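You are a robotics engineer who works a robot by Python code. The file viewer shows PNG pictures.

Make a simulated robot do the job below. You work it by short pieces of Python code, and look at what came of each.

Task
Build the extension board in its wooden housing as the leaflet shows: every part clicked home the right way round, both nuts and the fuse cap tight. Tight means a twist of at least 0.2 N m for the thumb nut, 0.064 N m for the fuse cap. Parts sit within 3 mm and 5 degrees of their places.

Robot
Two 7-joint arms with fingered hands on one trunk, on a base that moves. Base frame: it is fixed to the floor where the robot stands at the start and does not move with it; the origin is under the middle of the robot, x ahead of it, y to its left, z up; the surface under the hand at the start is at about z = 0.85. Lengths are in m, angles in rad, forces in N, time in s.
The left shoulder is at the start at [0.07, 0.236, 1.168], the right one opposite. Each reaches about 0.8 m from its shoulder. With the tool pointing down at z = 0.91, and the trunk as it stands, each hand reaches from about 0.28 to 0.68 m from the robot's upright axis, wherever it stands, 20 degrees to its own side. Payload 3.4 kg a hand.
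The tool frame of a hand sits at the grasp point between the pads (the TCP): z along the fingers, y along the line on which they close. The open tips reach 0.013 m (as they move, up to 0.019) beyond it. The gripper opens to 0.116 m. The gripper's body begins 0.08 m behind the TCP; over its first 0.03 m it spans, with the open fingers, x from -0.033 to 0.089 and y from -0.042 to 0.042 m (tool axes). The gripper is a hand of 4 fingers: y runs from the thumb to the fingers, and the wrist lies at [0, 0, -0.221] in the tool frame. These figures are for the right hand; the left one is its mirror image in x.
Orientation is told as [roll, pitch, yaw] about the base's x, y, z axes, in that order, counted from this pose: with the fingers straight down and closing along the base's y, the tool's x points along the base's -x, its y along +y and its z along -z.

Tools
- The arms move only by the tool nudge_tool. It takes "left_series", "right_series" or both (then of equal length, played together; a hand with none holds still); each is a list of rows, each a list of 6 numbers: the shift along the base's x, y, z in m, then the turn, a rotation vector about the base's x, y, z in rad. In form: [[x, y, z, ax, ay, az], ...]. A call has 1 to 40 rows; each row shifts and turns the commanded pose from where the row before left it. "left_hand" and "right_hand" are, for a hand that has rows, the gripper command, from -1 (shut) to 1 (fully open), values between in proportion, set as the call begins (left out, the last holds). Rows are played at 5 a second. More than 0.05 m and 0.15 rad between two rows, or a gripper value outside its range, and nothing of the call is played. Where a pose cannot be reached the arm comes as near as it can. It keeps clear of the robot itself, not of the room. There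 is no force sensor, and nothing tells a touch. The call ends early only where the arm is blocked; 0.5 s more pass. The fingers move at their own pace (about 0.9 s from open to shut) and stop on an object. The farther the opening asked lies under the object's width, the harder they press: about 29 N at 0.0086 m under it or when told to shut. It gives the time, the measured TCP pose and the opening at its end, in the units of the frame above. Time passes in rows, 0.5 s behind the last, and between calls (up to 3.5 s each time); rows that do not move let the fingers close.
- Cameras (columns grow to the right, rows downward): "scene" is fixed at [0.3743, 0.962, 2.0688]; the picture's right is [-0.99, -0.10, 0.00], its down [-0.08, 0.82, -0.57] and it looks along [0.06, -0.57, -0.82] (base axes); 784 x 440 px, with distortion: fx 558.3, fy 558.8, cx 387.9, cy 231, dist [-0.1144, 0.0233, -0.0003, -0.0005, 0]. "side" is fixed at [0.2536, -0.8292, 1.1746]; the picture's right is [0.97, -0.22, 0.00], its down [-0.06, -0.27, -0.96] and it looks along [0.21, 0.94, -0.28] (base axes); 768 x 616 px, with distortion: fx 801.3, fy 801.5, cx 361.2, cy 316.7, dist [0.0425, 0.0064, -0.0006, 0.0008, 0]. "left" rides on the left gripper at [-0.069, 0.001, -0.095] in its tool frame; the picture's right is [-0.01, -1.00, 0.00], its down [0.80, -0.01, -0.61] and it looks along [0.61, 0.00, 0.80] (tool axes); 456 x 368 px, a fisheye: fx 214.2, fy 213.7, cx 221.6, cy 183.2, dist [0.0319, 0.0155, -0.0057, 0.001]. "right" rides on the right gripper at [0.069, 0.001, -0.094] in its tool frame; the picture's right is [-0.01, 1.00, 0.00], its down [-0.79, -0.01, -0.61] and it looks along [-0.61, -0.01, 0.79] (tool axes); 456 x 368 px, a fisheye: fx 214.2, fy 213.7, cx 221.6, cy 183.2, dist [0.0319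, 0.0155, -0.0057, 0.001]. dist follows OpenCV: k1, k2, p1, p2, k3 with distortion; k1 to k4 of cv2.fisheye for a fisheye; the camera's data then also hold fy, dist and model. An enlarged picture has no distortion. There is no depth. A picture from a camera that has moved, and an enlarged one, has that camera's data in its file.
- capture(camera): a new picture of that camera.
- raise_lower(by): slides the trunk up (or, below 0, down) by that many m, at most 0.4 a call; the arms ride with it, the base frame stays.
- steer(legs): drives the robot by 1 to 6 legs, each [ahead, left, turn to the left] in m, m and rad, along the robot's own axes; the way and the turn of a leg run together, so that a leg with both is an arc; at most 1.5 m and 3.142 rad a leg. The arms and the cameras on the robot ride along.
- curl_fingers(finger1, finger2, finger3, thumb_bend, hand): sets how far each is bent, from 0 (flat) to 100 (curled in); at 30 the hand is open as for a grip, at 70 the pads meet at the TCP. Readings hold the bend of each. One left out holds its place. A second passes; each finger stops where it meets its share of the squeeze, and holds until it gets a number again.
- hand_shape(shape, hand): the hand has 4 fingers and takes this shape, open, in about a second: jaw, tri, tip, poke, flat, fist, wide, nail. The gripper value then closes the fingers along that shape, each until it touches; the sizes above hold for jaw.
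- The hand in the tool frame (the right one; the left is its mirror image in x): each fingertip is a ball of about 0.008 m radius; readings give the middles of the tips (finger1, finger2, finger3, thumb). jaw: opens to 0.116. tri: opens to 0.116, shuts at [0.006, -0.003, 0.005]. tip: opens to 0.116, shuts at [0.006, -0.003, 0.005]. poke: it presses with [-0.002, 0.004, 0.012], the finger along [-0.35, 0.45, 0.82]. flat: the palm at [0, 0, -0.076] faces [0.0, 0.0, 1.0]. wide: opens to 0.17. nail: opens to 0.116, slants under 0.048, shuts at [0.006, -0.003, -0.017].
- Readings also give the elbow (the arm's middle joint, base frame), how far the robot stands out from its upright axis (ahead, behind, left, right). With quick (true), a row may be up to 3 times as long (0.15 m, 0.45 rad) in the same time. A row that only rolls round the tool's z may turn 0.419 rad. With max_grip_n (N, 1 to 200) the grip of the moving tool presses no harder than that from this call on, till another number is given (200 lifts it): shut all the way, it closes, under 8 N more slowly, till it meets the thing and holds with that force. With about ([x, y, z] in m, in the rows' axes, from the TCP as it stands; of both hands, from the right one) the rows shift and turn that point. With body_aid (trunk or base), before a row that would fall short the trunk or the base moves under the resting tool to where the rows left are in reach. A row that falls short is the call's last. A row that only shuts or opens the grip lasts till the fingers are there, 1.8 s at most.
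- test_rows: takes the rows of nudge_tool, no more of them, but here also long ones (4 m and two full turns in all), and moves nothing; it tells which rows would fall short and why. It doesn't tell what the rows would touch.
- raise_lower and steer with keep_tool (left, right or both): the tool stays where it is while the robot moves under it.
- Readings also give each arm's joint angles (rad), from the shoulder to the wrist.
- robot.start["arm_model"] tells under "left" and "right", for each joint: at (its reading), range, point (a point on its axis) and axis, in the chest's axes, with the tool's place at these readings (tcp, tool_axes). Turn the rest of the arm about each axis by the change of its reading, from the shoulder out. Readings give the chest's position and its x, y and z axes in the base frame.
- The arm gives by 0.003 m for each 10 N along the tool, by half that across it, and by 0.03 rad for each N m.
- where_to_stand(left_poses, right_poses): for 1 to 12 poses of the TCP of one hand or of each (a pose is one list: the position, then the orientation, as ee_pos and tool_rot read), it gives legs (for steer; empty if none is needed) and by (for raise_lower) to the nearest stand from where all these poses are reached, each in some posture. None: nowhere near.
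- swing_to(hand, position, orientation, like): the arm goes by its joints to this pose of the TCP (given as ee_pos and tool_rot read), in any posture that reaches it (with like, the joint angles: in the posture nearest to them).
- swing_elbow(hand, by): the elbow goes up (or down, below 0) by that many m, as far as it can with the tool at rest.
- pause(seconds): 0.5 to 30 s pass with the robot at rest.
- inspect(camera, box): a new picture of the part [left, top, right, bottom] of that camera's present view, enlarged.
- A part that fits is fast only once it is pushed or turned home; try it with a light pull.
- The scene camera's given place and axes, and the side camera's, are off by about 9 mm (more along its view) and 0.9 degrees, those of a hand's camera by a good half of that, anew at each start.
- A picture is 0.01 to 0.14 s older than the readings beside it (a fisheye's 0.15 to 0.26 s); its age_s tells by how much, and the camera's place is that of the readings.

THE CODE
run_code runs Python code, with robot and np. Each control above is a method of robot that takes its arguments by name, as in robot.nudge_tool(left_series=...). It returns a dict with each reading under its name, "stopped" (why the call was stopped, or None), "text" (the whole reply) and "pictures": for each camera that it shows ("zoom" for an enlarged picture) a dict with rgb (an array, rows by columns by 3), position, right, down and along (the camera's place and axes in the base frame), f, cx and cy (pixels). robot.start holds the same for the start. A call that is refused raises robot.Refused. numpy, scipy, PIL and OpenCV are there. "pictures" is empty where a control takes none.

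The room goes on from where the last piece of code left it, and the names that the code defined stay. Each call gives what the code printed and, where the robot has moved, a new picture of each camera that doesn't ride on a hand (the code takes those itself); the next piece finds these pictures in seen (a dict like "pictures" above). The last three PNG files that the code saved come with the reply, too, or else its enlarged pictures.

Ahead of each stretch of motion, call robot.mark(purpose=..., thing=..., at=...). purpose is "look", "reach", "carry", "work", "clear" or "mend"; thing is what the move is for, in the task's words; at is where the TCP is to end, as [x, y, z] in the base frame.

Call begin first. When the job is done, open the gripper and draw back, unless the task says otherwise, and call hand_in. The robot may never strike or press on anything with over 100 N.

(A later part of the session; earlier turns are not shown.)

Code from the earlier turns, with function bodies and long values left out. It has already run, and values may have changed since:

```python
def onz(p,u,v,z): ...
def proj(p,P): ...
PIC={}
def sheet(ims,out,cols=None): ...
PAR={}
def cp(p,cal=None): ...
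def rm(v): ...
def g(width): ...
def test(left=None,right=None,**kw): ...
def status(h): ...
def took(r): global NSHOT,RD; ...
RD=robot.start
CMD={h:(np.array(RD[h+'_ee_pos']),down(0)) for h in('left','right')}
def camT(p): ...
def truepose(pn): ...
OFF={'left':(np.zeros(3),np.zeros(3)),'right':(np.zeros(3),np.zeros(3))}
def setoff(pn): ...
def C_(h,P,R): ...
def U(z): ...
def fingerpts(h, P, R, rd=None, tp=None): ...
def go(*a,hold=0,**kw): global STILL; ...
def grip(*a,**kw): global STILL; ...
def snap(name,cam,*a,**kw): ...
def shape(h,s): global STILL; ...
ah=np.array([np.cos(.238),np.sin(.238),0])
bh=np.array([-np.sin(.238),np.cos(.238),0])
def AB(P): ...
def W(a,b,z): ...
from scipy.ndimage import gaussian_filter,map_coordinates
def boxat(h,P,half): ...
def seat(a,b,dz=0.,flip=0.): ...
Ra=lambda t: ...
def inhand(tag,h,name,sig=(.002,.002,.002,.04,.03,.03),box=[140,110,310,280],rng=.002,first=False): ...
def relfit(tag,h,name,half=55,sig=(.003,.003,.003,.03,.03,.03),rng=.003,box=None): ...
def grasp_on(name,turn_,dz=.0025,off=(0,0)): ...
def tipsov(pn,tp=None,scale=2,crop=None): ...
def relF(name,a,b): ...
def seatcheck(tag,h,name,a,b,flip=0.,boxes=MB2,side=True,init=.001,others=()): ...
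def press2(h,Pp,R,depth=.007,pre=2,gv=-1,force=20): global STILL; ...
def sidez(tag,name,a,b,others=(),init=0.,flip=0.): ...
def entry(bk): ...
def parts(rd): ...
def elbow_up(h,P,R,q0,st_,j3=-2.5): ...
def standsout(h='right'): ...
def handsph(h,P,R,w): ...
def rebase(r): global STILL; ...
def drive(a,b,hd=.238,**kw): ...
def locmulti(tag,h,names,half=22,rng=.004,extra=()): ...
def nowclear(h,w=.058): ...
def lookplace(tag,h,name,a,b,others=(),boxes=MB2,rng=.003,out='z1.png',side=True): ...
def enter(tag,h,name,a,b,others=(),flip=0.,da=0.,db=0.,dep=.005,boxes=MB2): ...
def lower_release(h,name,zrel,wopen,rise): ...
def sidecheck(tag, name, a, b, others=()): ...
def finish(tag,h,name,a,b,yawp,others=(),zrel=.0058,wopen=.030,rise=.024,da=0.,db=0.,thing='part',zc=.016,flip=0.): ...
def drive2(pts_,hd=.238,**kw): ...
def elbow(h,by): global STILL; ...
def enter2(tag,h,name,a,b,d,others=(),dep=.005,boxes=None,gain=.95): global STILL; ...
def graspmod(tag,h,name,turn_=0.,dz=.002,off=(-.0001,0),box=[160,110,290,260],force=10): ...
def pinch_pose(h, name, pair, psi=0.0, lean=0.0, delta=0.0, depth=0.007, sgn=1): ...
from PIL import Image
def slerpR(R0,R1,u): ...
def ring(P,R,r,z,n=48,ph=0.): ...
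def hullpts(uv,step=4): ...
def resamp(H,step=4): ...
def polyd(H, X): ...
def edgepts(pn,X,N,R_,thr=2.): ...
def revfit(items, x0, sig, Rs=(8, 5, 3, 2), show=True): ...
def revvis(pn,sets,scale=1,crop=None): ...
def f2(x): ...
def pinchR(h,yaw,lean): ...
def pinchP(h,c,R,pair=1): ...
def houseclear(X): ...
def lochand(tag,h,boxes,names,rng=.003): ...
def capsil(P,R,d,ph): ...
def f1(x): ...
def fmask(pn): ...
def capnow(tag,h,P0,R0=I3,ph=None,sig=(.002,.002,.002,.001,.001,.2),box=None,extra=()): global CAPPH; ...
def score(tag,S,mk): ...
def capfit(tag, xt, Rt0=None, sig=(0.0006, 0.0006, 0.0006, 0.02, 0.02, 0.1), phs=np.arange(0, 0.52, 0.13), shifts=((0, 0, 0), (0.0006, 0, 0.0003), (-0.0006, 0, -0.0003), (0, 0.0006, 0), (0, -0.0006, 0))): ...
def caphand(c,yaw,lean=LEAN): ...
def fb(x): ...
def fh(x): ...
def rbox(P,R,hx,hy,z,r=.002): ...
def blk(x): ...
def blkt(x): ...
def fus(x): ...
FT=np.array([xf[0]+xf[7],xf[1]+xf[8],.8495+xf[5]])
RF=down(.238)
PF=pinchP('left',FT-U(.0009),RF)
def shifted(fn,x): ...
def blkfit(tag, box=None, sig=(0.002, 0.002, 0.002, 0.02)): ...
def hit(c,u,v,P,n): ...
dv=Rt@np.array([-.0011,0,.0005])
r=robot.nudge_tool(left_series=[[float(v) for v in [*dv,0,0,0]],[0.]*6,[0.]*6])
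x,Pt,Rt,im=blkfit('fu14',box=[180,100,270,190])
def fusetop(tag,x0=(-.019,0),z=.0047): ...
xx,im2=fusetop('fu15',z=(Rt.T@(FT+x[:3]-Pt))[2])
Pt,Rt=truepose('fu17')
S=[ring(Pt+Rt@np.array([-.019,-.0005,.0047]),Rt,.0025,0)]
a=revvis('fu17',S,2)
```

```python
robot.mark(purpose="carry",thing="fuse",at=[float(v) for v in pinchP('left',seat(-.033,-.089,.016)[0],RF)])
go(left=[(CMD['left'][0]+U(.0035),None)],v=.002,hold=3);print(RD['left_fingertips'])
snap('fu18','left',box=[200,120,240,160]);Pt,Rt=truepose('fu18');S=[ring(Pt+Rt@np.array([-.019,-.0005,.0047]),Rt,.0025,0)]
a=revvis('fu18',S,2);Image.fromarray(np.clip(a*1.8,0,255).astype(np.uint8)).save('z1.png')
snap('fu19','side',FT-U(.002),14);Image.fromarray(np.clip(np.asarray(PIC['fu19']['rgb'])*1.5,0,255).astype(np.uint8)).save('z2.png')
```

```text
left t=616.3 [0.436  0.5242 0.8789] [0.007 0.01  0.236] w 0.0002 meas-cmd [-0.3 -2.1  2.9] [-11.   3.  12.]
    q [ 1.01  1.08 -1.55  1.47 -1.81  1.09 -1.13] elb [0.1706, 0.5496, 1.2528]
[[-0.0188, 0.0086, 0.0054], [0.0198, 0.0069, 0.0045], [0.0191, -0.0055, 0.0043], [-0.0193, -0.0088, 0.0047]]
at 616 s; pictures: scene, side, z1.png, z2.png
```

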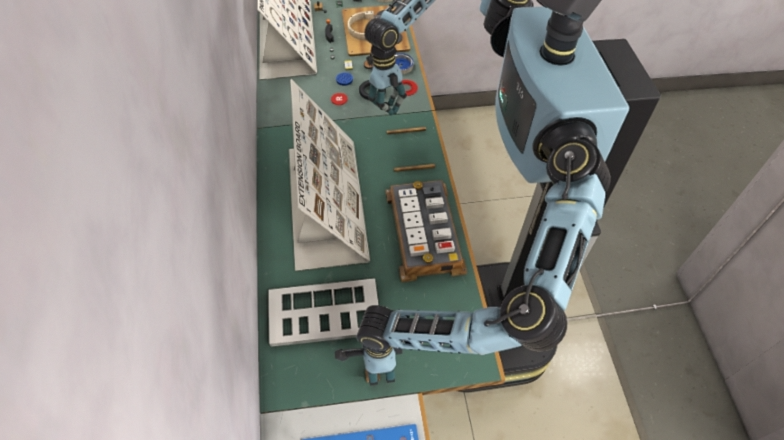

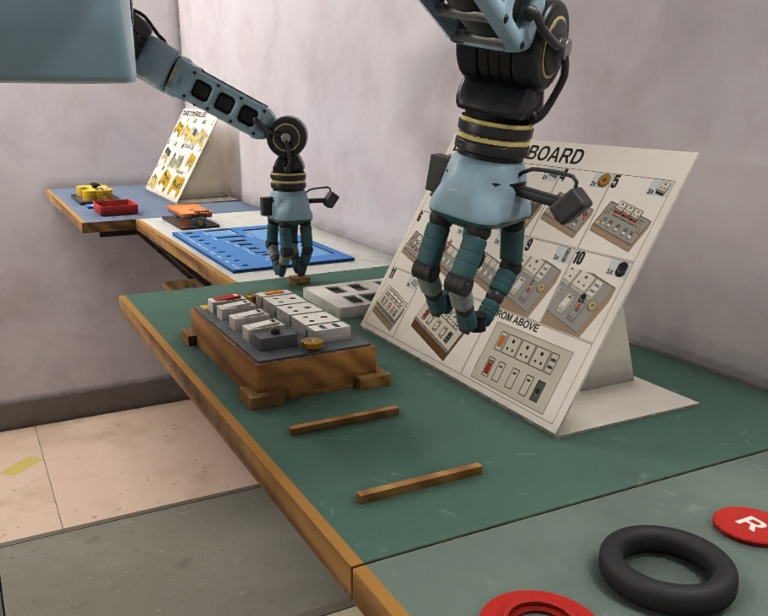

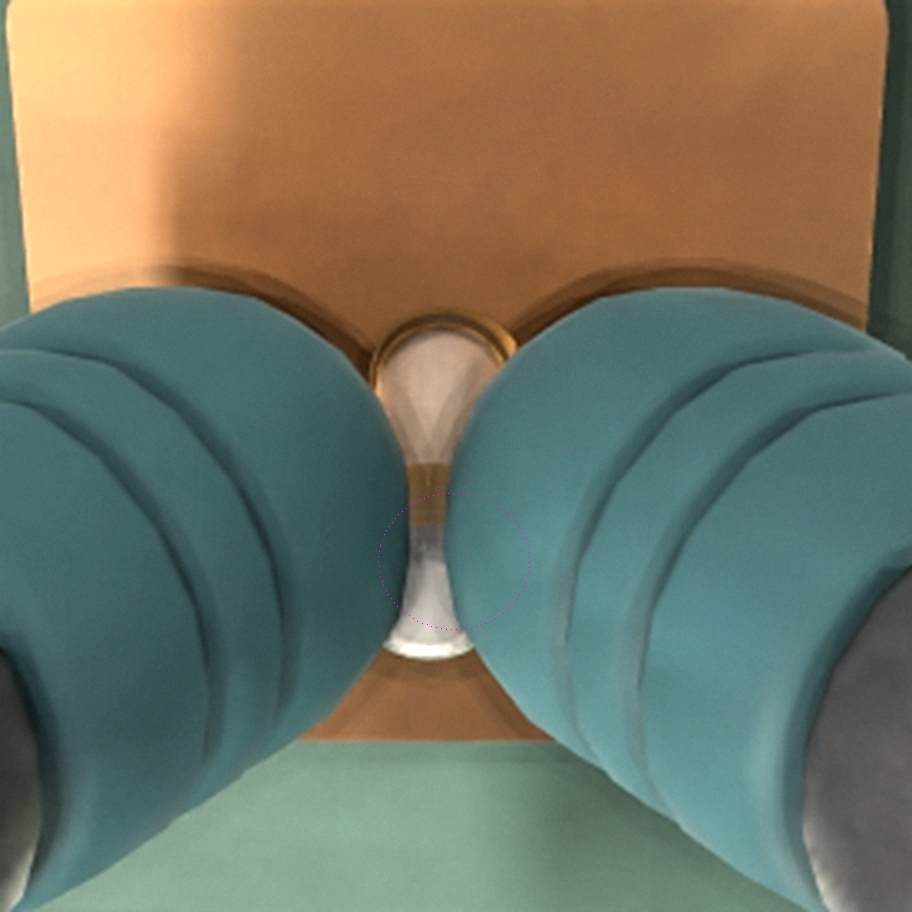

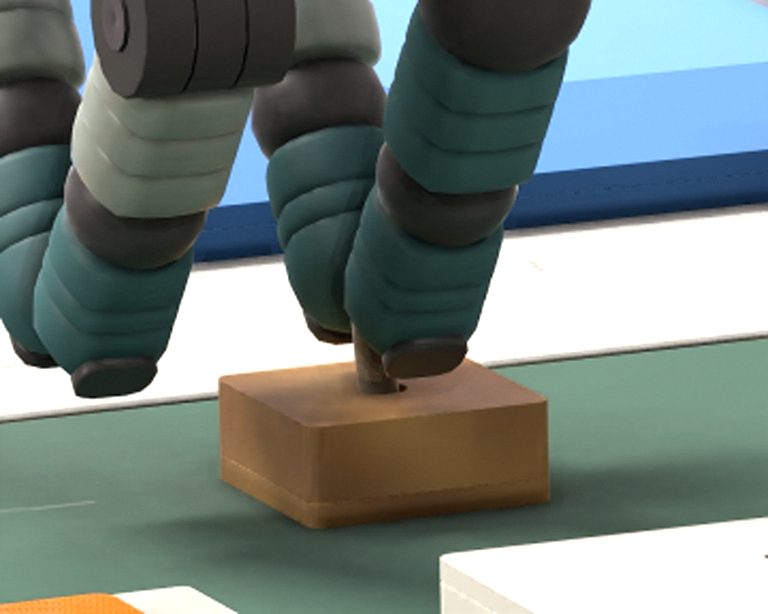

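```python
r=robot.pause(seconds=3);took(r);print(RD['left_fingertips'])
snap('fu20','left',box=[200,120,240,160])
def colprof(pn,u):
    a=np.asarray(PIC[pn]['rgb']).astype(float)[:,u-1:u+2].mean((1,2));g_=np.gradient(gaussian_filter(a,1));idx=[i for i in range(140,400) if abs(g_[i])>3 and abs(g_[i])>=abs(g_[i-1]) and abs(g_[i])>abs(g_[i+1])]
    return [(round(i+.5*(abs(g_[i-1])-abs(g_[i+1]))/(abs(g_[i-1])-2*abs(g_[i])+abs(g_[i+1])),1),round(g_[i])) for i in idx]
print(colprof('fu18',213));print(colprof('fu20',213))
sheet([np.clip(np.asarray(PIC[k]['rgb'])*1.8,0,255).astype(np.uint8) for k in('fu17','fu18','fu20')],'z1.png')
```

```text
[[-0.0188, 0.0086, 0.0054], [0.0198, 0.0069, 0.0045], [0.0191, -0.0055, 0.0043], [-0.0191, -0.0069, 0.0055]]
[(np.float64(156.4), -5), (np.float64(161.2), 3), (np.float64(169.5), 9), (np.float64(231.1), -6), (np.float64(279.5), 4), (np.float64(322.8), 18), (np.float64(327.5), -27), (np.float64(369.5), 4)]
[(np.float64(155.5), -4), (np.float64(168.3), 8), (np.float64(232.7), -8), (np.float64(265.1), 4), (np.float64(283.3), 5), (np.float64(324.6), 21), (np.float64(330.3), -28), (np.float64(368.4), 4)]
at 619 s; pictures: scene, side, z1.png
```

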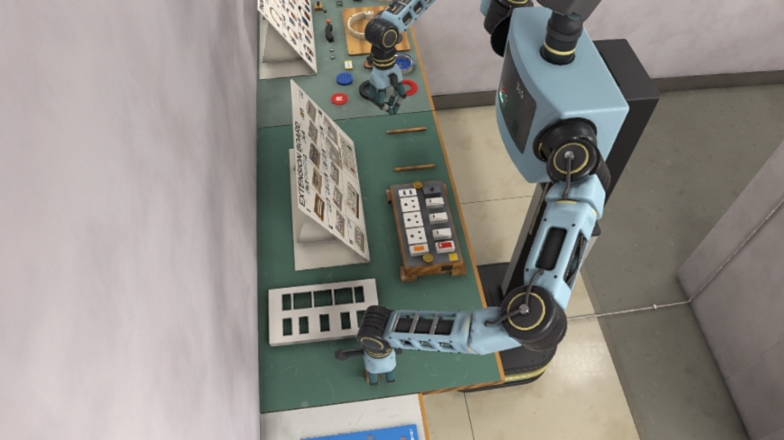

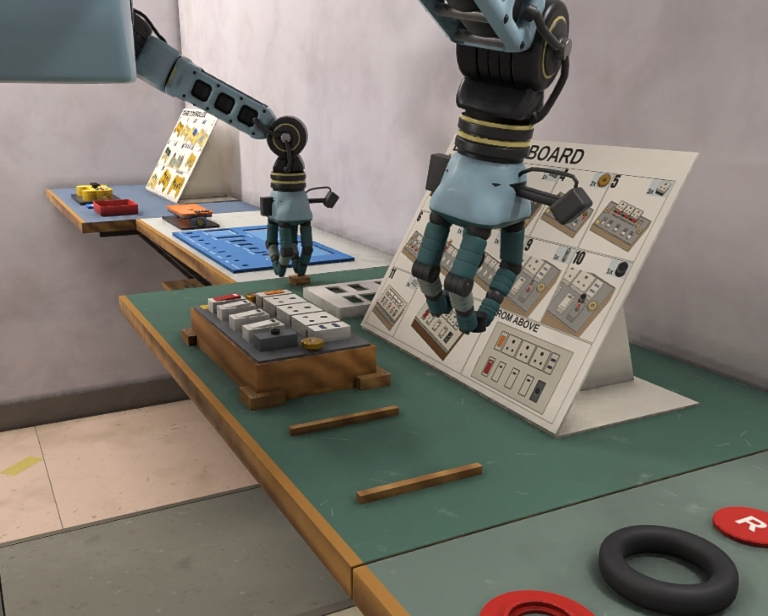

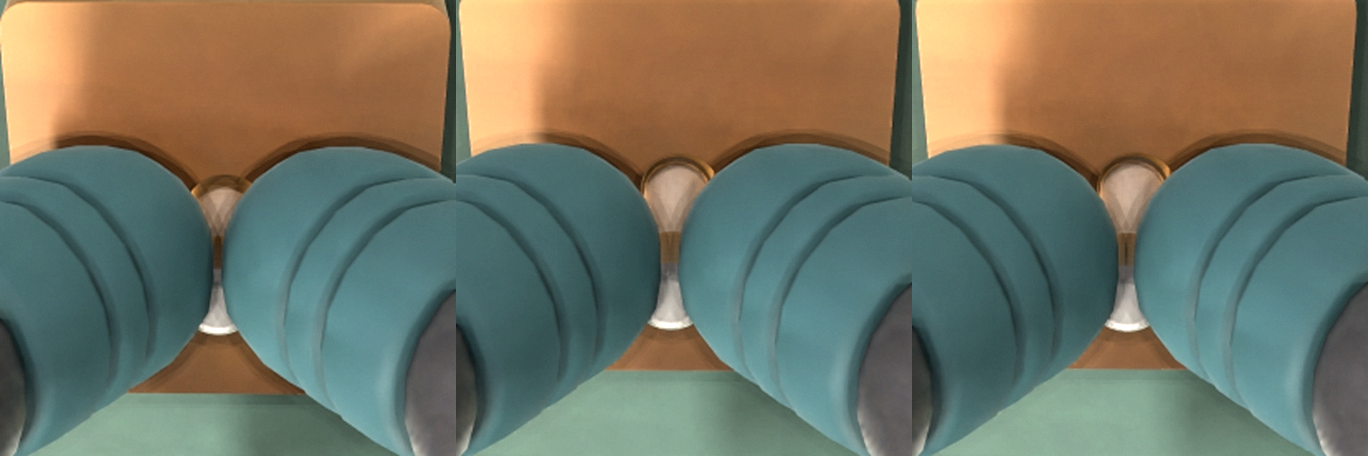

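```python
go(left=[(CMD['left'][0]+U(.0025)+ah*.0004,None)],v=.002,hold=2)
snap('fu21','left',box=[200,120,240,160]);snap('fu22','side',FT-U(.002),14)
r=robot.pause(seconds=3);took(r);print(RD['left_fingertips'])
snap('fu23','left',box=[200,120,240,160]);snap('fu24','side',FT-U(.002),14)
print(colprof('fu21',213));print(colprof('fu23',213))
br_=lambda k,c=None:np.clip(np.asarray(PIC[k]['rgb'])*1.8,0,255).astype(np.uint8)
sheet([br_('fu21'),br_('fu23')],'z1.png')
sheet([np.asarray(Image.fromarray(br_(k)[250:430,290:480]).resize((760,720),Image.BICUBIC)) for k in('fu22','fu24')],'z2.png')
```

```text
left t=621.0 [0.4352 0.524  0.8829] [0.007 0.012 0.236] w 0.0002 meas-cmd [-1.5 -2.4  4.4] [-11.4   5.   12. ]
    q [ 1.01  1.08 -1.55  1.48 -1.81  1.09 -1.13] elb [0.1733, 0.5488, 1.2515]
[[-0.0188, 0.0086, 0.0054], [0.0198, 0.0069, 0.0045], [0.0191, -0.0055, 0.0043], [-0.0191, -0.0069, 0.0055]]
[(np.float64(146.0), 4), (np.float64(157.9), 8), (np.float64(163.0), 6), (np.float64(234.2), -5), (np.float64(277.2), 4), (np.float64(283.9), 5), (np.float64(325.7), 17), (np.float64(331.9), -27), (np.float64(347.7), 3)]
[(np.float64(145.8), 4), (np.float64(158.2), 6), (np.float64(163.6), 5), (np.float64(215.7), -3), (np.float64(236.9), -6), (np.float64(269.7), 3), (np.float64(288.0), 5), (np.float64(328.8), 20), (np.float64(334.1), -29), (np.float64(348.0), 3)]
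at 624 s; pictures: scene, side, z1.png, z2.png
```

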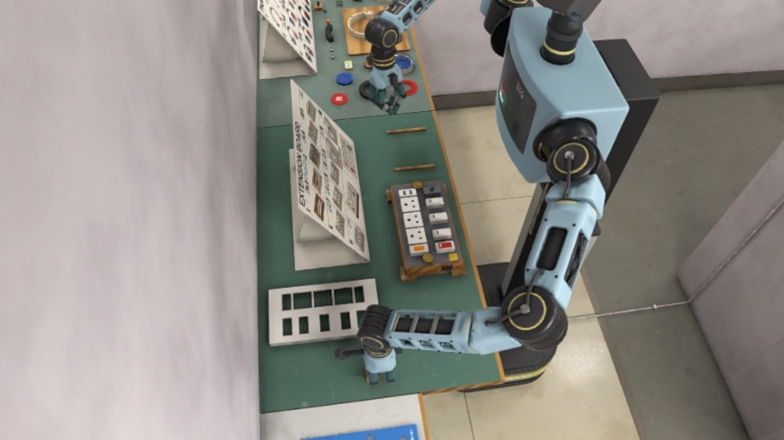

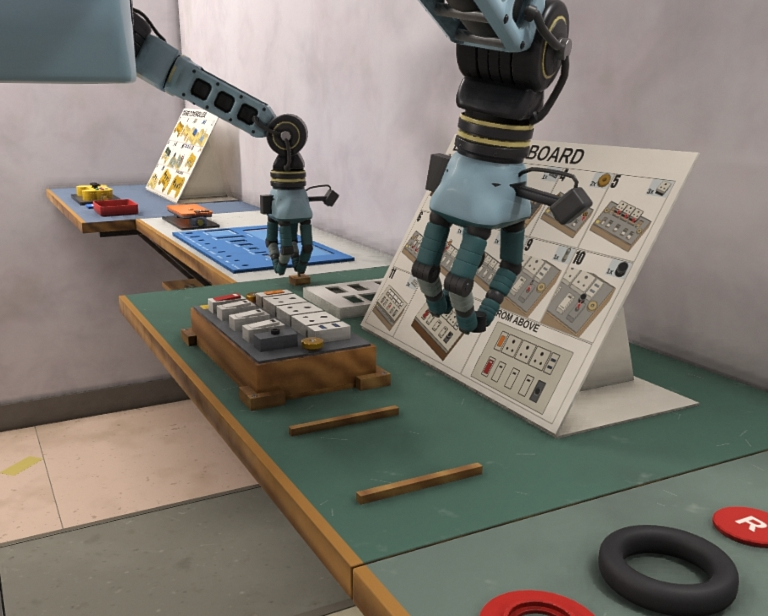

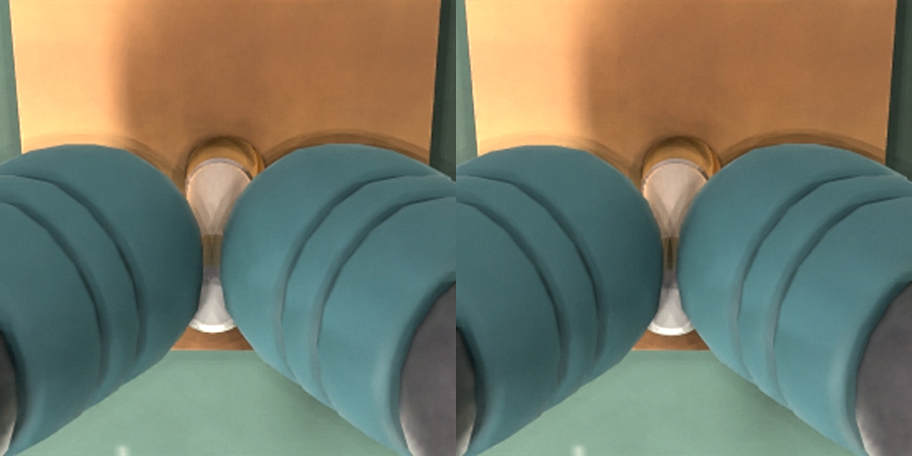

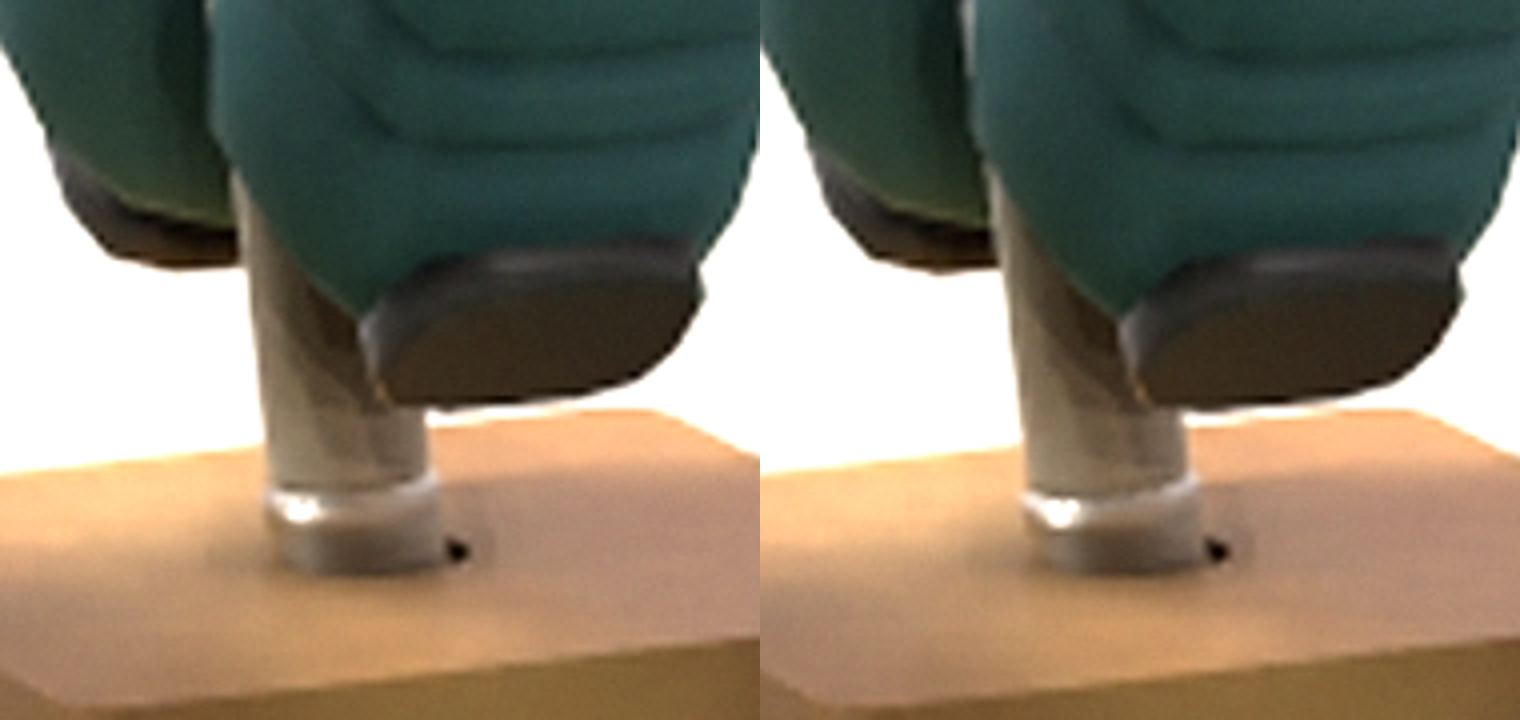

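```python
def occl(pn,Ptool,Rtool,rd,side):
    T=np.array(rd['left_fingertips']);T[:,0]=np.sign(T[:,0])*.019;sp=fingerpts('left',Ptool,Rtool,tp=T)
    if side:
        sp=[(c,r+.001) for c,r in sp[40:]]
        for i in (2,3):
            for dx in(-.003,0,.003): sp+=[(Ptool+Rtool@(T[i]+[dx,-.002,.0075]),.0038)]
    else: sp=[(c,r+.0003) for c,r in sp]
    c=cp(PIC[pn]);C=np.array([s[0] for s in sp]);r=np.array([s[1] for s in sp]);z=(C-np.array(c['position']))@np.array(c['along']);k=z>.01;uv=proj(c,C[k]);rr=c['f']*r[k]/z[k]
    return lambda X,N:(np.linalg.norm(X[:,None]-uv[None],axis=-1)-rr[None]).min(1)>2
def fR(x): return rm(np.array([-x[4],x[3],0]))     # x: bottom centre, then axis tilt toward +x, +y
def f_low(x): R=fR(x);return np.r_[ring(x[:3],R,.0020,0,32),ring(x[:3],R,.00252,.0006,32),ring(x[:3],R,.00252,.0046,32)]
def f_body(x): R=fR(x);return np.r_[ring(x[:3],R,.00236,.005,32),ring(x[:3],R,.00236,.015,32)]
def f_top(x): R=fR(x);return np.r_[ring(x[:3],R,.0021,.020,32),ring(x[:3],R,.00252,.0195,32),ring(x[:3],R,.00252,.0154,32)]
def fusefit(ph,ps,x0,sig=(.0015,.0015,.001,.04,.04),inhole=False,Rs=(10,6,4,2.5),pose=None):
    Pt,Rt=pose or truepose(ph);mh=occl(ph,Pt,Rt,PIC[ph]['rd'],False);ms=occl(ps,Pt,Rt,PIC[ph]['rd'],True)
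    it=[(ph,f_top,lambda X,N:mh(X,N)&(N[:,1]>.5),2.),(ph,f_body,lambda X,N:mh(X,N)&((np.abs(N[:,0])>.9)|(N[:,1]<-.3)),1.),(ps,f_body,lambda X,N:ms(X,N)&(np.abs(N[:,0])>.95),1.)]
    it+=[(ps,f_low,lambda X,N:ms(X,N)&(np.abs(N[:,0])>.95)&(X[:,1]<X[:,1].mean()-8),1.)] if inhole else [(ps,f_low,lambda X,N:ms(X,N)&(N[:,1]>-.3),1.),(ph,f_low,lambda X,N:mh(X,N)&(N[:,1]<.2),1.)]
    x=revfit(it,x0,sig,Rs=Rs);top=x[:3]+fR(x)[:,2]*.02
    print(' fuse bottom in tool',np.round(Rt.T@(x[:3]-Pt)*1000,2),'top',np.round(Rt.T@(top-Pt)*1000,2),'tilt a,b',np.round(AB([x[3],x[4],0])[:2]*1000))
    return x
# put the hand camera right with the block, then fit
x,Pt,Rt,im=blkfit('fu25',box=[175,85,275,185]);key='S:'+PIC['fu25']['shot'];c0,R0=camT(PIC['fu25']);PAR[key][:3]-=R0.T@x[:3]
x,Pt,Rt,im=blkfit('fu26',box=[175,85,275,185]);setoff('fu26')
snap('fu27','left',box=[195,110,245,160]);snap('fu28','side',FT-U(.002),14)
xF=fusefit('fu27','fu28',np.r_[FT[:2],.8525+.006,-.085,0],inhole=True)
sheet([np.clip(revvis('fu27',[f_low(xF),f_body(xF),f_top(xF)])*1.6,0,255).astype(np.uint8),revvis('fu28',[f_low(xF),f_body(xF),f_top(xF)],3,crop=(290,220,480,420))],'z1.png')
```

```text
revfit [('fu25', 143, 0.23), ('fu25', 157, 0.22)] +- [0.02 0.01 0.06 0.98]
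 block seems shifted by [ 1.    1.08 -0.48  2.23]  fuse top in tool [-19.14   0.11  10.95]
  revfit [('fu26', 143, 0.22), ('fu26', 157, 0.22)] +- [0.02 0.01 0.06 0.98]
 block seems shifted by [ 0.01 -0.    0.01  2.39]  fuse top in tool [-19.14   0.11  10.95]
 true left [0.4353 0.5238 0.8832] [0.0063 0.0116 0.2357] true-cmd [-1.4  -2.54  4.73] [-12.    4.4  11.7]
  revfit [('fu27', 3, 0.24), ('fu27', 29, 0.51), ('fu28', 9, 0.19), ('fu28', 8, 0.82)] +- [ 0.05  0.22  0.06  7.13 38.74]
 fuse bottom in tool [-19.65   0.52  24.86] top [-16.65   0.03   5.09] tilt a,b [-139.  -31.]
at 624 s; pictures: z1.png
```

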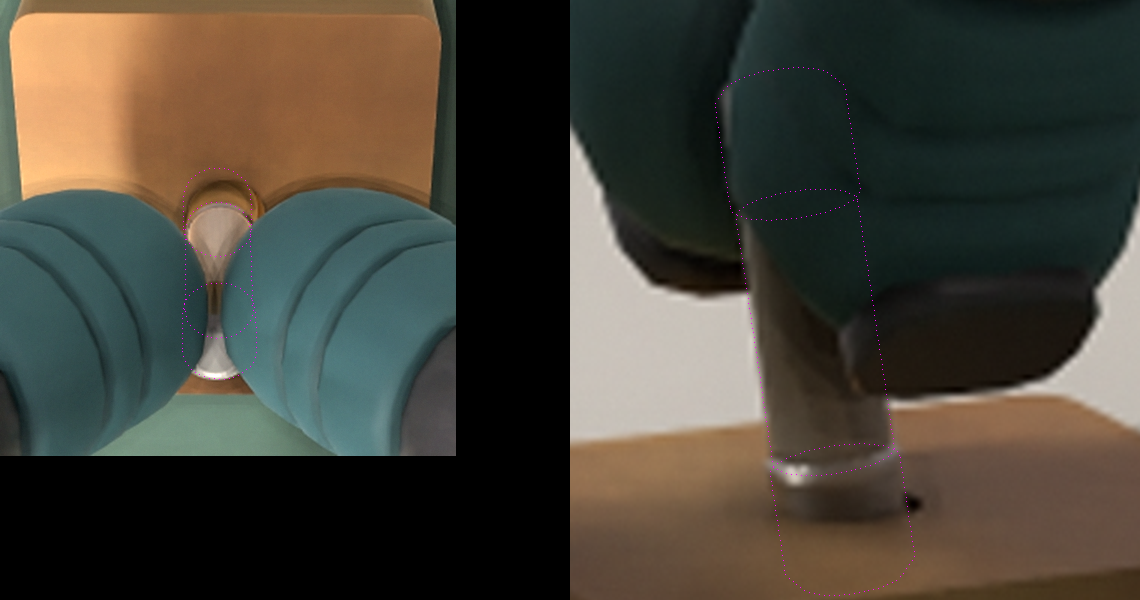

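```python
go(left=[(CMD['left'][0]+U(.008),None)],v=.004,hold=1)
STILL=True
snap('fu29','left',box=[200,120,240,160]);print(colprof('fu29',213),RD['left_fingertips'])
x,Pt,Rt,im=blkfit('fu30',box=[175,75,275,175]);key='S:'+PIC['fu30']['shot'];c0,R0=camT(PIC['fu30']);PAR[key][:3]-=R0.T@x[:3];setoff('fu30')
snap('fu31','left',box=[195,110,245,160]);snap('fu32','side',FT+U(.002),14);Pt,Rt=truepose('fu31')
xF=fusefit('fu31','fu32',np.r_[Pt+Rt@np.array([-.0196,0,.0249]),-.12,-.03])
sheet([np.clip(revvis('fu31',[f_low(xF),f_body(xF),f_top(xF)],2,crop=(130,130,310,410))*1.6,0,255).astype(np.uint8),revvis('fu32',[f_low(xF),f_body(xF),f_top(xF)],3,crop=(290,190,480,420))],'z1.png')
```

```text
left t=625.5 [0.4364 0.5245 0.892 ] [0.007 0.012 0.236] w 0.0002 meas-cmd [-0.3 -1.9  5.5] [-11.4   5.   12. ]
    q [ 1.02  1.1  -1.54  1.5  -1.81  1.11 -1.12] elb [0.1687, 0.5533, 1.2549]
[(np.float64(140.0), 14), (np.float64(171.0), 9), (np.float64(213.0), -3), (np.float64(238.7), -4), (np.float64(288.6), 4), (np.float64(330.8), 14), (np.float64(337.5), -18)] [[-0.0188, 0.0086, 0.0054], [0.0198, 0.0069, 0.0045], [0.0191, -0.0055, 0.0043], [-0.0191, -0.0069, 0.0055]]
  revfit [('fu30', 145, 0.03), ('fu30', 157, 0.03)] +- [0.02 0.01 0.07 1.01]
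 block seems shifted by [ 1.37  1.28  1.71 -1.26]  fuse top in tool [-19.19  -0.23  18.69]
 true left [0.4353 0.5241 0.891 ] [0.0063 0.0121 0.2356] true-cmd [-1.42 -2.26  4.48] [-12.2   4.9  11.6]
  revfit [('fu31', 0, None), ('fu31', 26, 0.86), ('fu32', 25, 1.47), ('fu32', 32, 1.1), ('fu31', 42, 1.06)] +- [0.03 0.03 0.03 4.31 6.67]
 fuse bottom in tool [-19.3   -0.02  25.61] top [-14.7    1.3    6.19] tilt a,b [-220.   61.]
at 626 s; pictures: scene, side, z1.png
```

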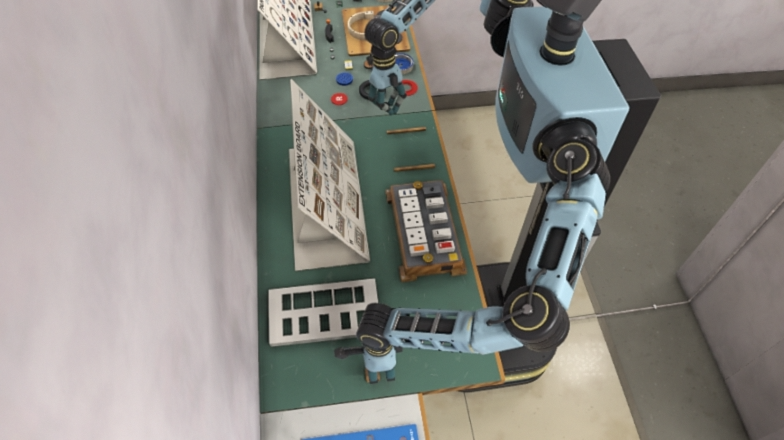

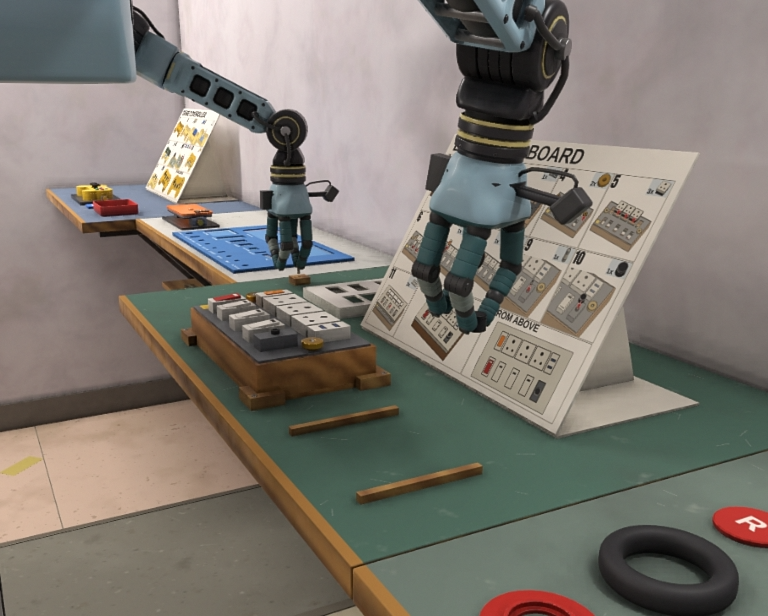

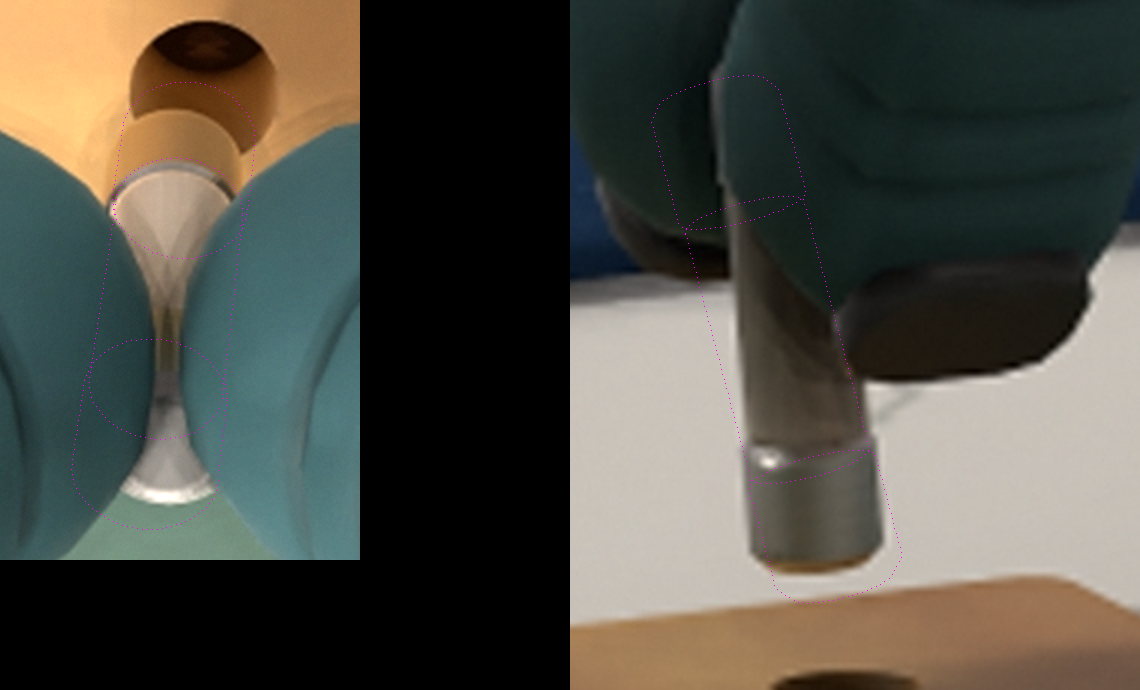

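```python
def fuseitems(ph,ps):
    Pt,Rt=truepose(ph);mh=occl(ph,Pt,Rt,PIC[ph]['rd'],False);ms=occl(ps,Pt,Rt,PIC[ph]['rd'],True)
    return [(ph,f_top,lambda X,N:(N[:,1]>.8),2.),(ph,f_body,lambda X,N:(N[:,1]<-.45)&(X[:,1]<X[:,1].min()+14),1.),(ph,f_low,lambda X,N:(N[:,1]<.1)&(X[:,1]<X[:,1].min()+36),1.),
            (ps,f_body,lambda X,N:(N[:,0]<-.95)&(X[:,1]>X[:,1].min()+22)&(X[:,1]<X[:,1].max()-10),.7),(ps,f_low,lambda X,N:(N[:,1]>-.3),1.)]
def fusefit2(ph,ps,bt,tilts=((-.05,0),),dxs=(0,),sig=(.001,.001,.0006,.03,.02),dys=(0,)):
    Pt,Rt=truepose(ph);it=fuseitems(ph,ps);c=[]
    for tl in tilts:
        for dx in dxs:
          for dy in dys:
            x=revfit(it,np.r_[Pt+Rt@(np.array(bt)+[dx,dy,0]),tl],sig,Rs=(6,4,2.5),show=False);c.append((np.mean([score(i[0],i[1](x),i[2]) for i in it]),x))
    sc,x=max(c,key=lambda t:t[0]);top=x[:3]+fR(x)[:,2]*.02
    print(' fuse bottom in tool',np.round(Rt.T@(x[:3]-Pt)*1000,2),'top',np.round(Rt.T@(top-Pt)*1000,2),'tilt a,b',np.round(AB([x[3],x[4],0])[:2]*1000),'score',np.round([score(i[0],i[1](x),i[2]) for i in it],2))
    return x
xF=fusefit2('fu31','fu32',[-.0182,.0003,.0249],tilts=((-.05,-.01),(-.07,-.02),(-.04,-.03)),dxs=(0,.0005,-.0005))
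sheet([np.clip(revvis('fu31',[f_low(xF),f_body(xF),f_top(xF)],2,crop=(130,130,310,410))*1.6,0,255).astype(np.uint8),revvis('fu32',[f_low(xF),f_body(xF),f_top(xF)],3,crop=(290,190,480,420))],'z1.png')
```

```text
fuse bottom in tool [-18.42   0.53  24.53] top [-16.91   0.4    4.59] tilt a,b [-63. -12.] score [0.88 0.82 0.87 0.73 0.76]
at 626 s; pictures: z1.png
```

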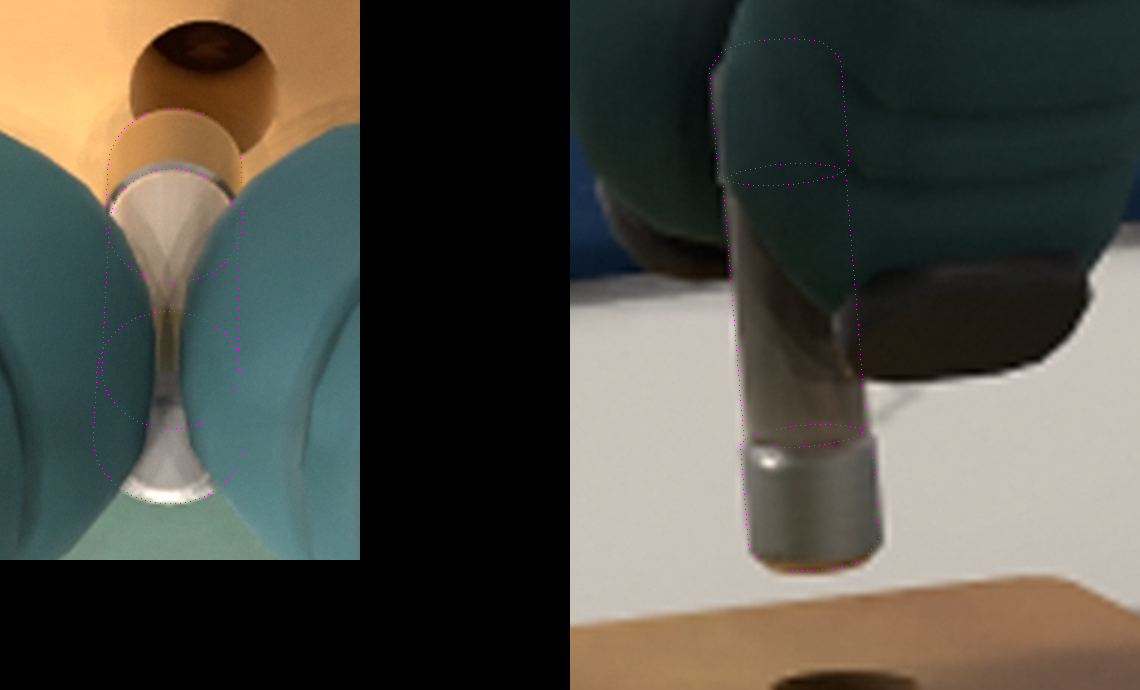

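```python
Pt,Rt=truepose('fu31');FB=Rt.T@(xF[:3]-Pt);RF2=rm(bh*.055-ah*.012)@Rt
HOLE=seat(-.033,-.089,.005)[0];Ph=HOLE+U(.007)-RF2@(FB+[.0004,0,0]);print(AB(Ph))
P0=CMD['left'][0]+OFF['left'][0]
wl=[(P0+U(.045)-bh*.01,Rt),(W(.44,.20,.968),RF2),(Ph+U(.018)+bh*.04+ah*.01,RF2),(Ph,RF2)]
t=test(left=[C_('left',*w_) for w_ in wl],v=.038);assert 'every row is in reach' in t
go(left=[C_('left',*w_) for w_ in wl],v=.038,hold=3,blend=.02)
print(RD['left_fingertips'])
snap('fv0','left',box=[200,120,240,160]);print(colprof('fv0',213))
snap('fv1','left',box=[190,95,250,160]);snap('fv2','side',HOLE+U(.009),15);snap('fv3','left')
sheet([br_('fv1'),br_('fv2')],'z1.png');Image.fromarray(PIC['fv3']['rgb']).resize((912,736)).save('z2.png')
```

```text
[ 0.331  -0.0572  0.9502]
17 rows: every row is in reach
left fingertips at the last pose, as now bent (base frame): [[0.352, 0.036, 0.944], [0.316, 0.025, 0.947], [0.319, 0.013, 0.947], [0.356, 0.02, 0.944]]
  left t=630.4 [0.3351 0.0216 0.95  ] [0.001 0.066 0.234] w 0.0002 meas-cmd [-1.5 -3.1  4.3] [-5.2  5.4 10. ]
    q [ 0.95  0.03 -1.67  1.82 -2.14  1.6   0.23] elb [0.3178, 0.3312, 1.1753]
[[-0.0191, 0.0074, 0.0035], [0.0181, 0.0054, 0.0035], [0.0191, -0.0055, 0.0043], [-0.0192, -0.0056, 0.0043]]
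[(np.float64(143.1), 6), (np.float64(150.0), 4), (np.float64(167.2), 9), (np.float64(184.2), -6), (np.float64(189.1), -4), (np.float64(359.1), 15), (np.float64(382.1), 5)]
at 630 s; pictures: scene, side, z1.png, z2.png
```

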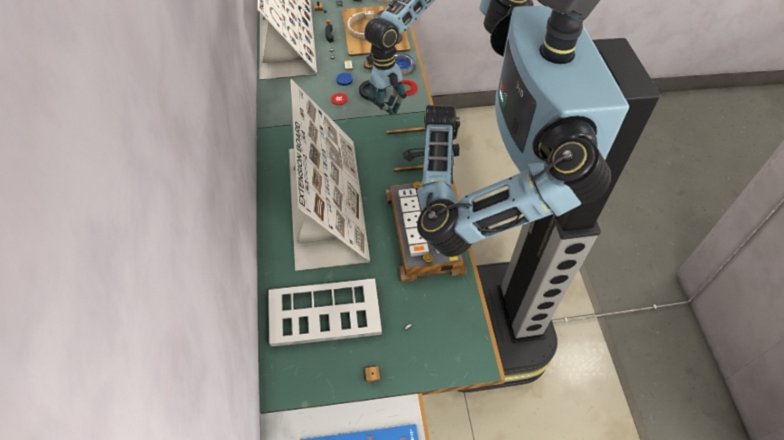

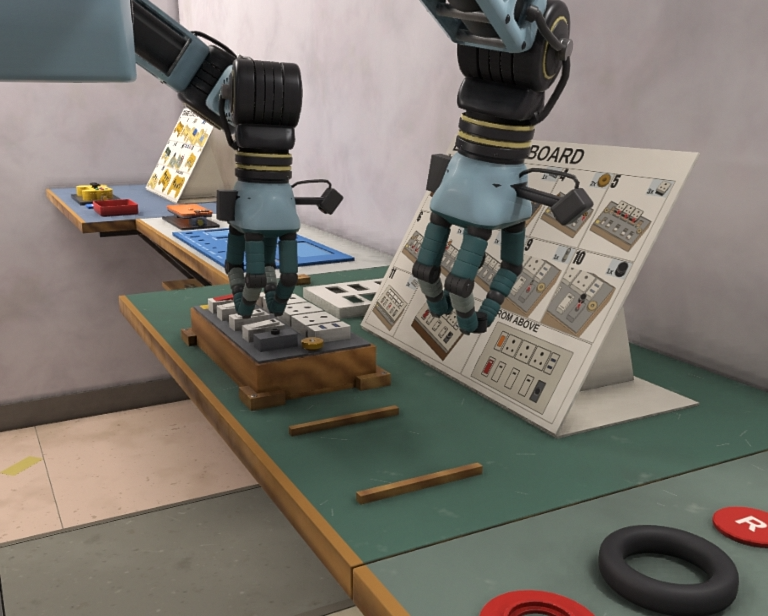

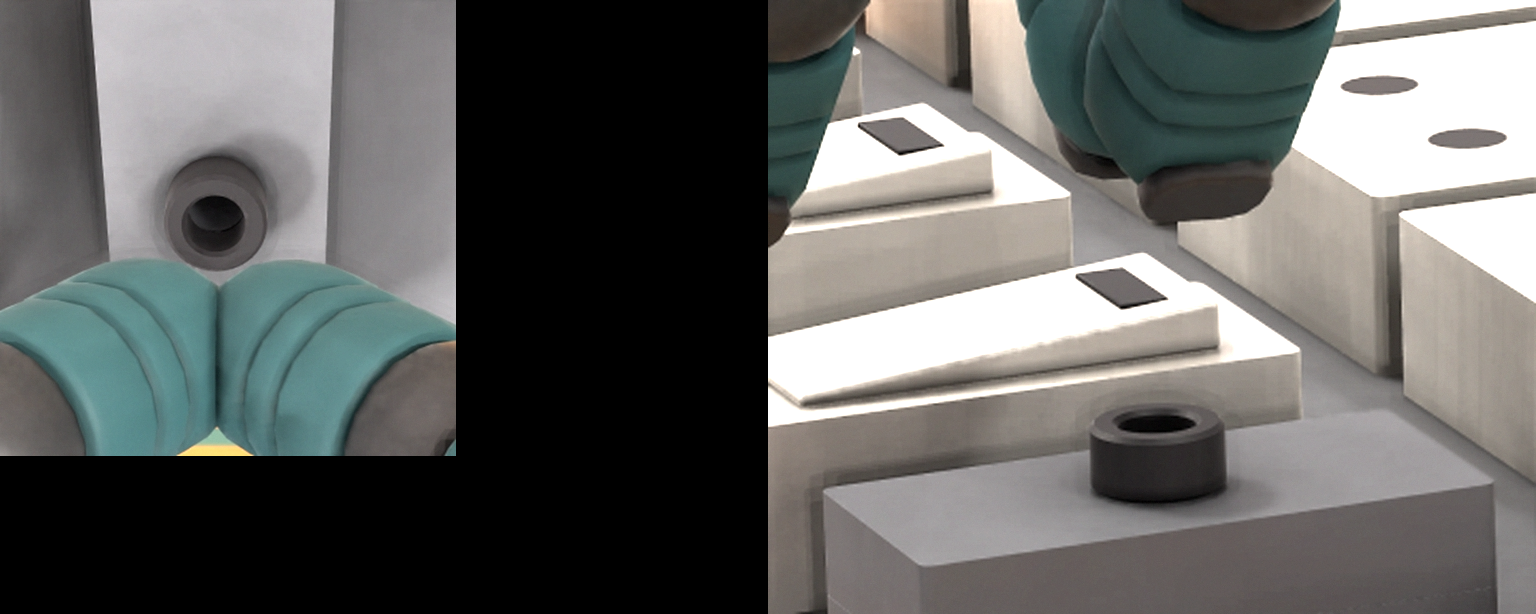

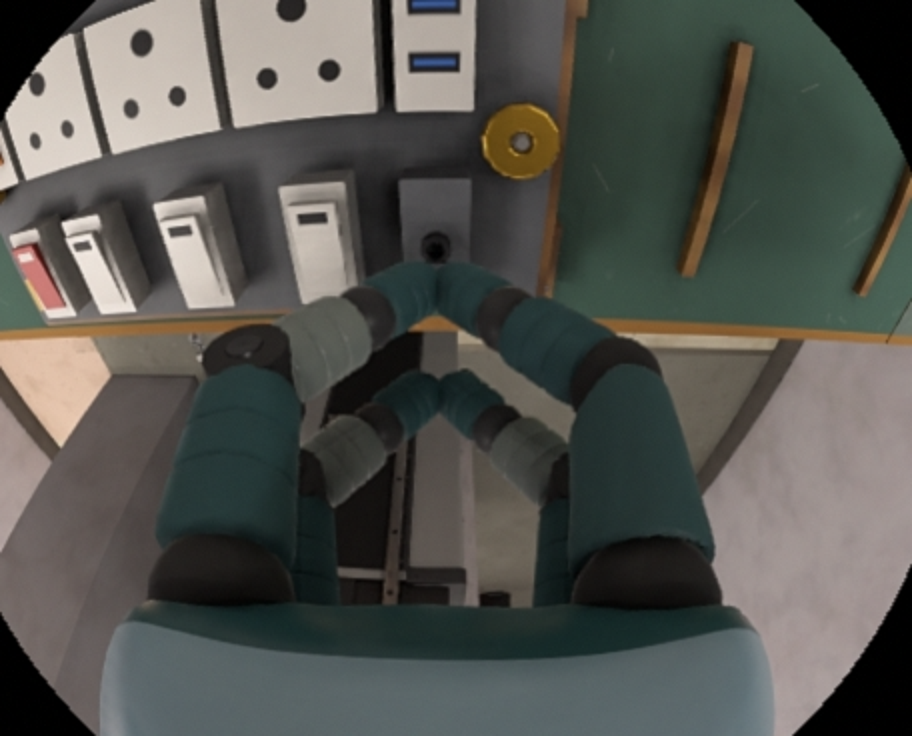

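```python
c=cp(snap('fw0','scene'));Pg=onz(c,408,327,.852);print(Pg,AB(Pg))
snap('fw1','scene',Pg,14);r=robot.pause(seconds=1);took(r);snap('fw2','scene',Pg,14)
sheet([PIC['fw1']['rgb'],PIC['fw2']['rgb']],'z1.png')
```

```text
[0.3828 0.4015 0.852 ] [0.4667 0.2999 0.852 ]
at 631 s; pictures: scene, side, z1.png
```

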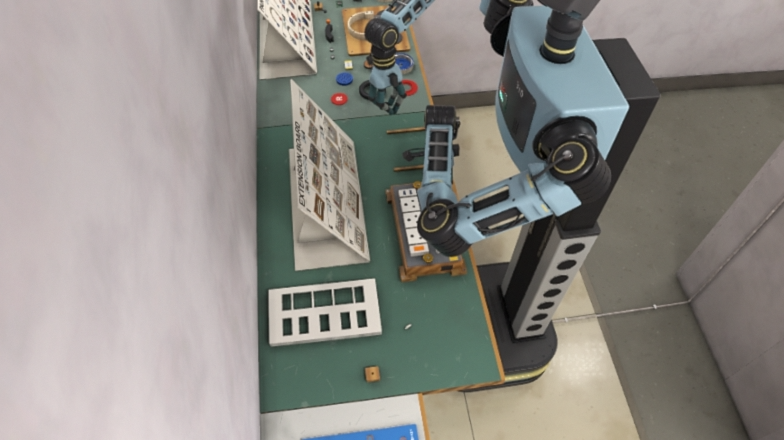

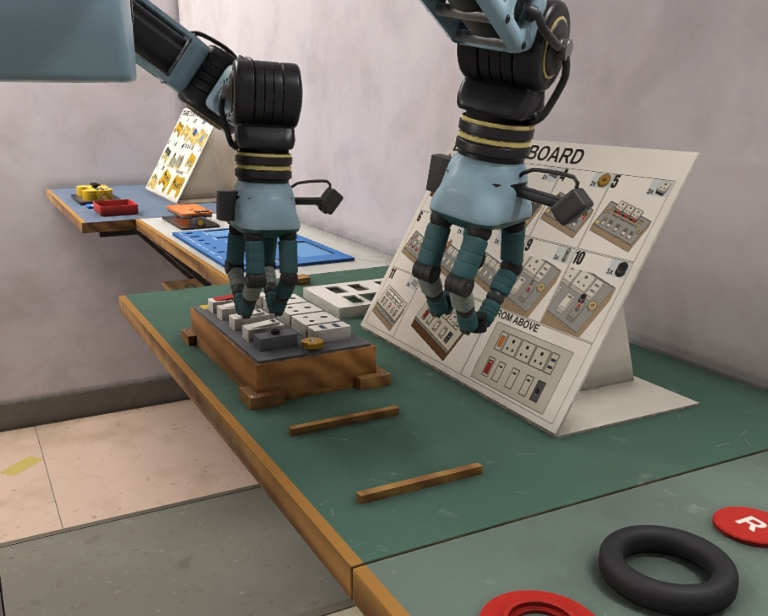

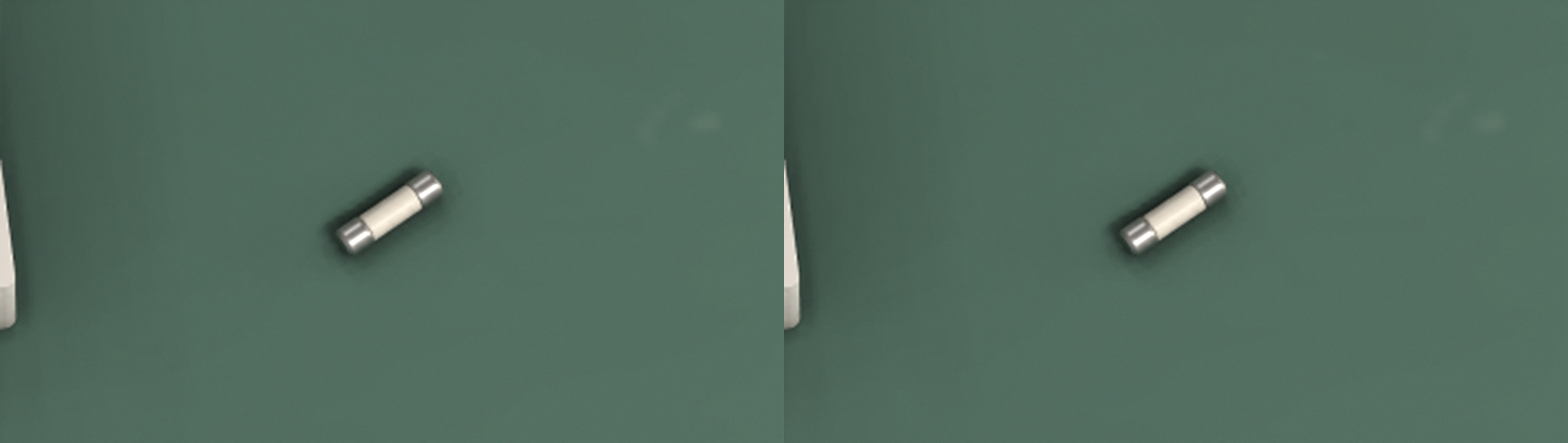

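```python
def lying(x,z=.8495+.00255):
    d=np.array([np.cos(x[2]),np.sin(x[2]),0]);R=np.c_[np.cross([0,0,1.],d),[0,0,1.],d];P=np.r_[x[:2],z]
    return np.r_[ring(P,R,.0021,-.01,24),ring(P,R,.00252,-.0094,24),ring(P,R,.00252,.0094,24),ring(P,R,.0021,.01,24)]
c=cp(PIC['fw2']);A=onz(c,345,243,.852);B=onz(c,437,180,.852);print(A,B,np.linalg.norm(A-B))
xL=revfit([('fw2',lying,None,1.5)],[*(A+B)[:2]/2,np.arctan2(*(A-B)[1::-1])],[.001,.001,.1],Rs=(5,3,2));print(xL,AB([*xL[:2],0]))
Image.fromarray(revvis('fw2',[lying(xL)],4,crop=(310,150,470,280))).save('z1.png')
robot.mark(purpose="mend",thing="fuse",at=[float(xL[0]),float(xL[1]),.855])
shape('left','nail');print(RD['left_bend'])
```

```text
[0.3902 0.4063 0.852 ] [0.3757 0.3933 0.852 ] 0.019471728213597682
  revfit [('fw2', 94, 0.29)] +- [0.03 0.03 3.02]
[0.3835 0.4001 0.7297] [0.467  0.2984 0.    ]
nail 0.1153 [[-0.0191, 0.062, 0.0062], [0.0187, 0.0608, 0.0063], [0.0188, -0.06, 0.0072], [-0.0193, -0.064, 0.0057]]
[33.0, 33.0, 34.0, 30.0]
at 632 s; pictures: scene, side, z1.png
```

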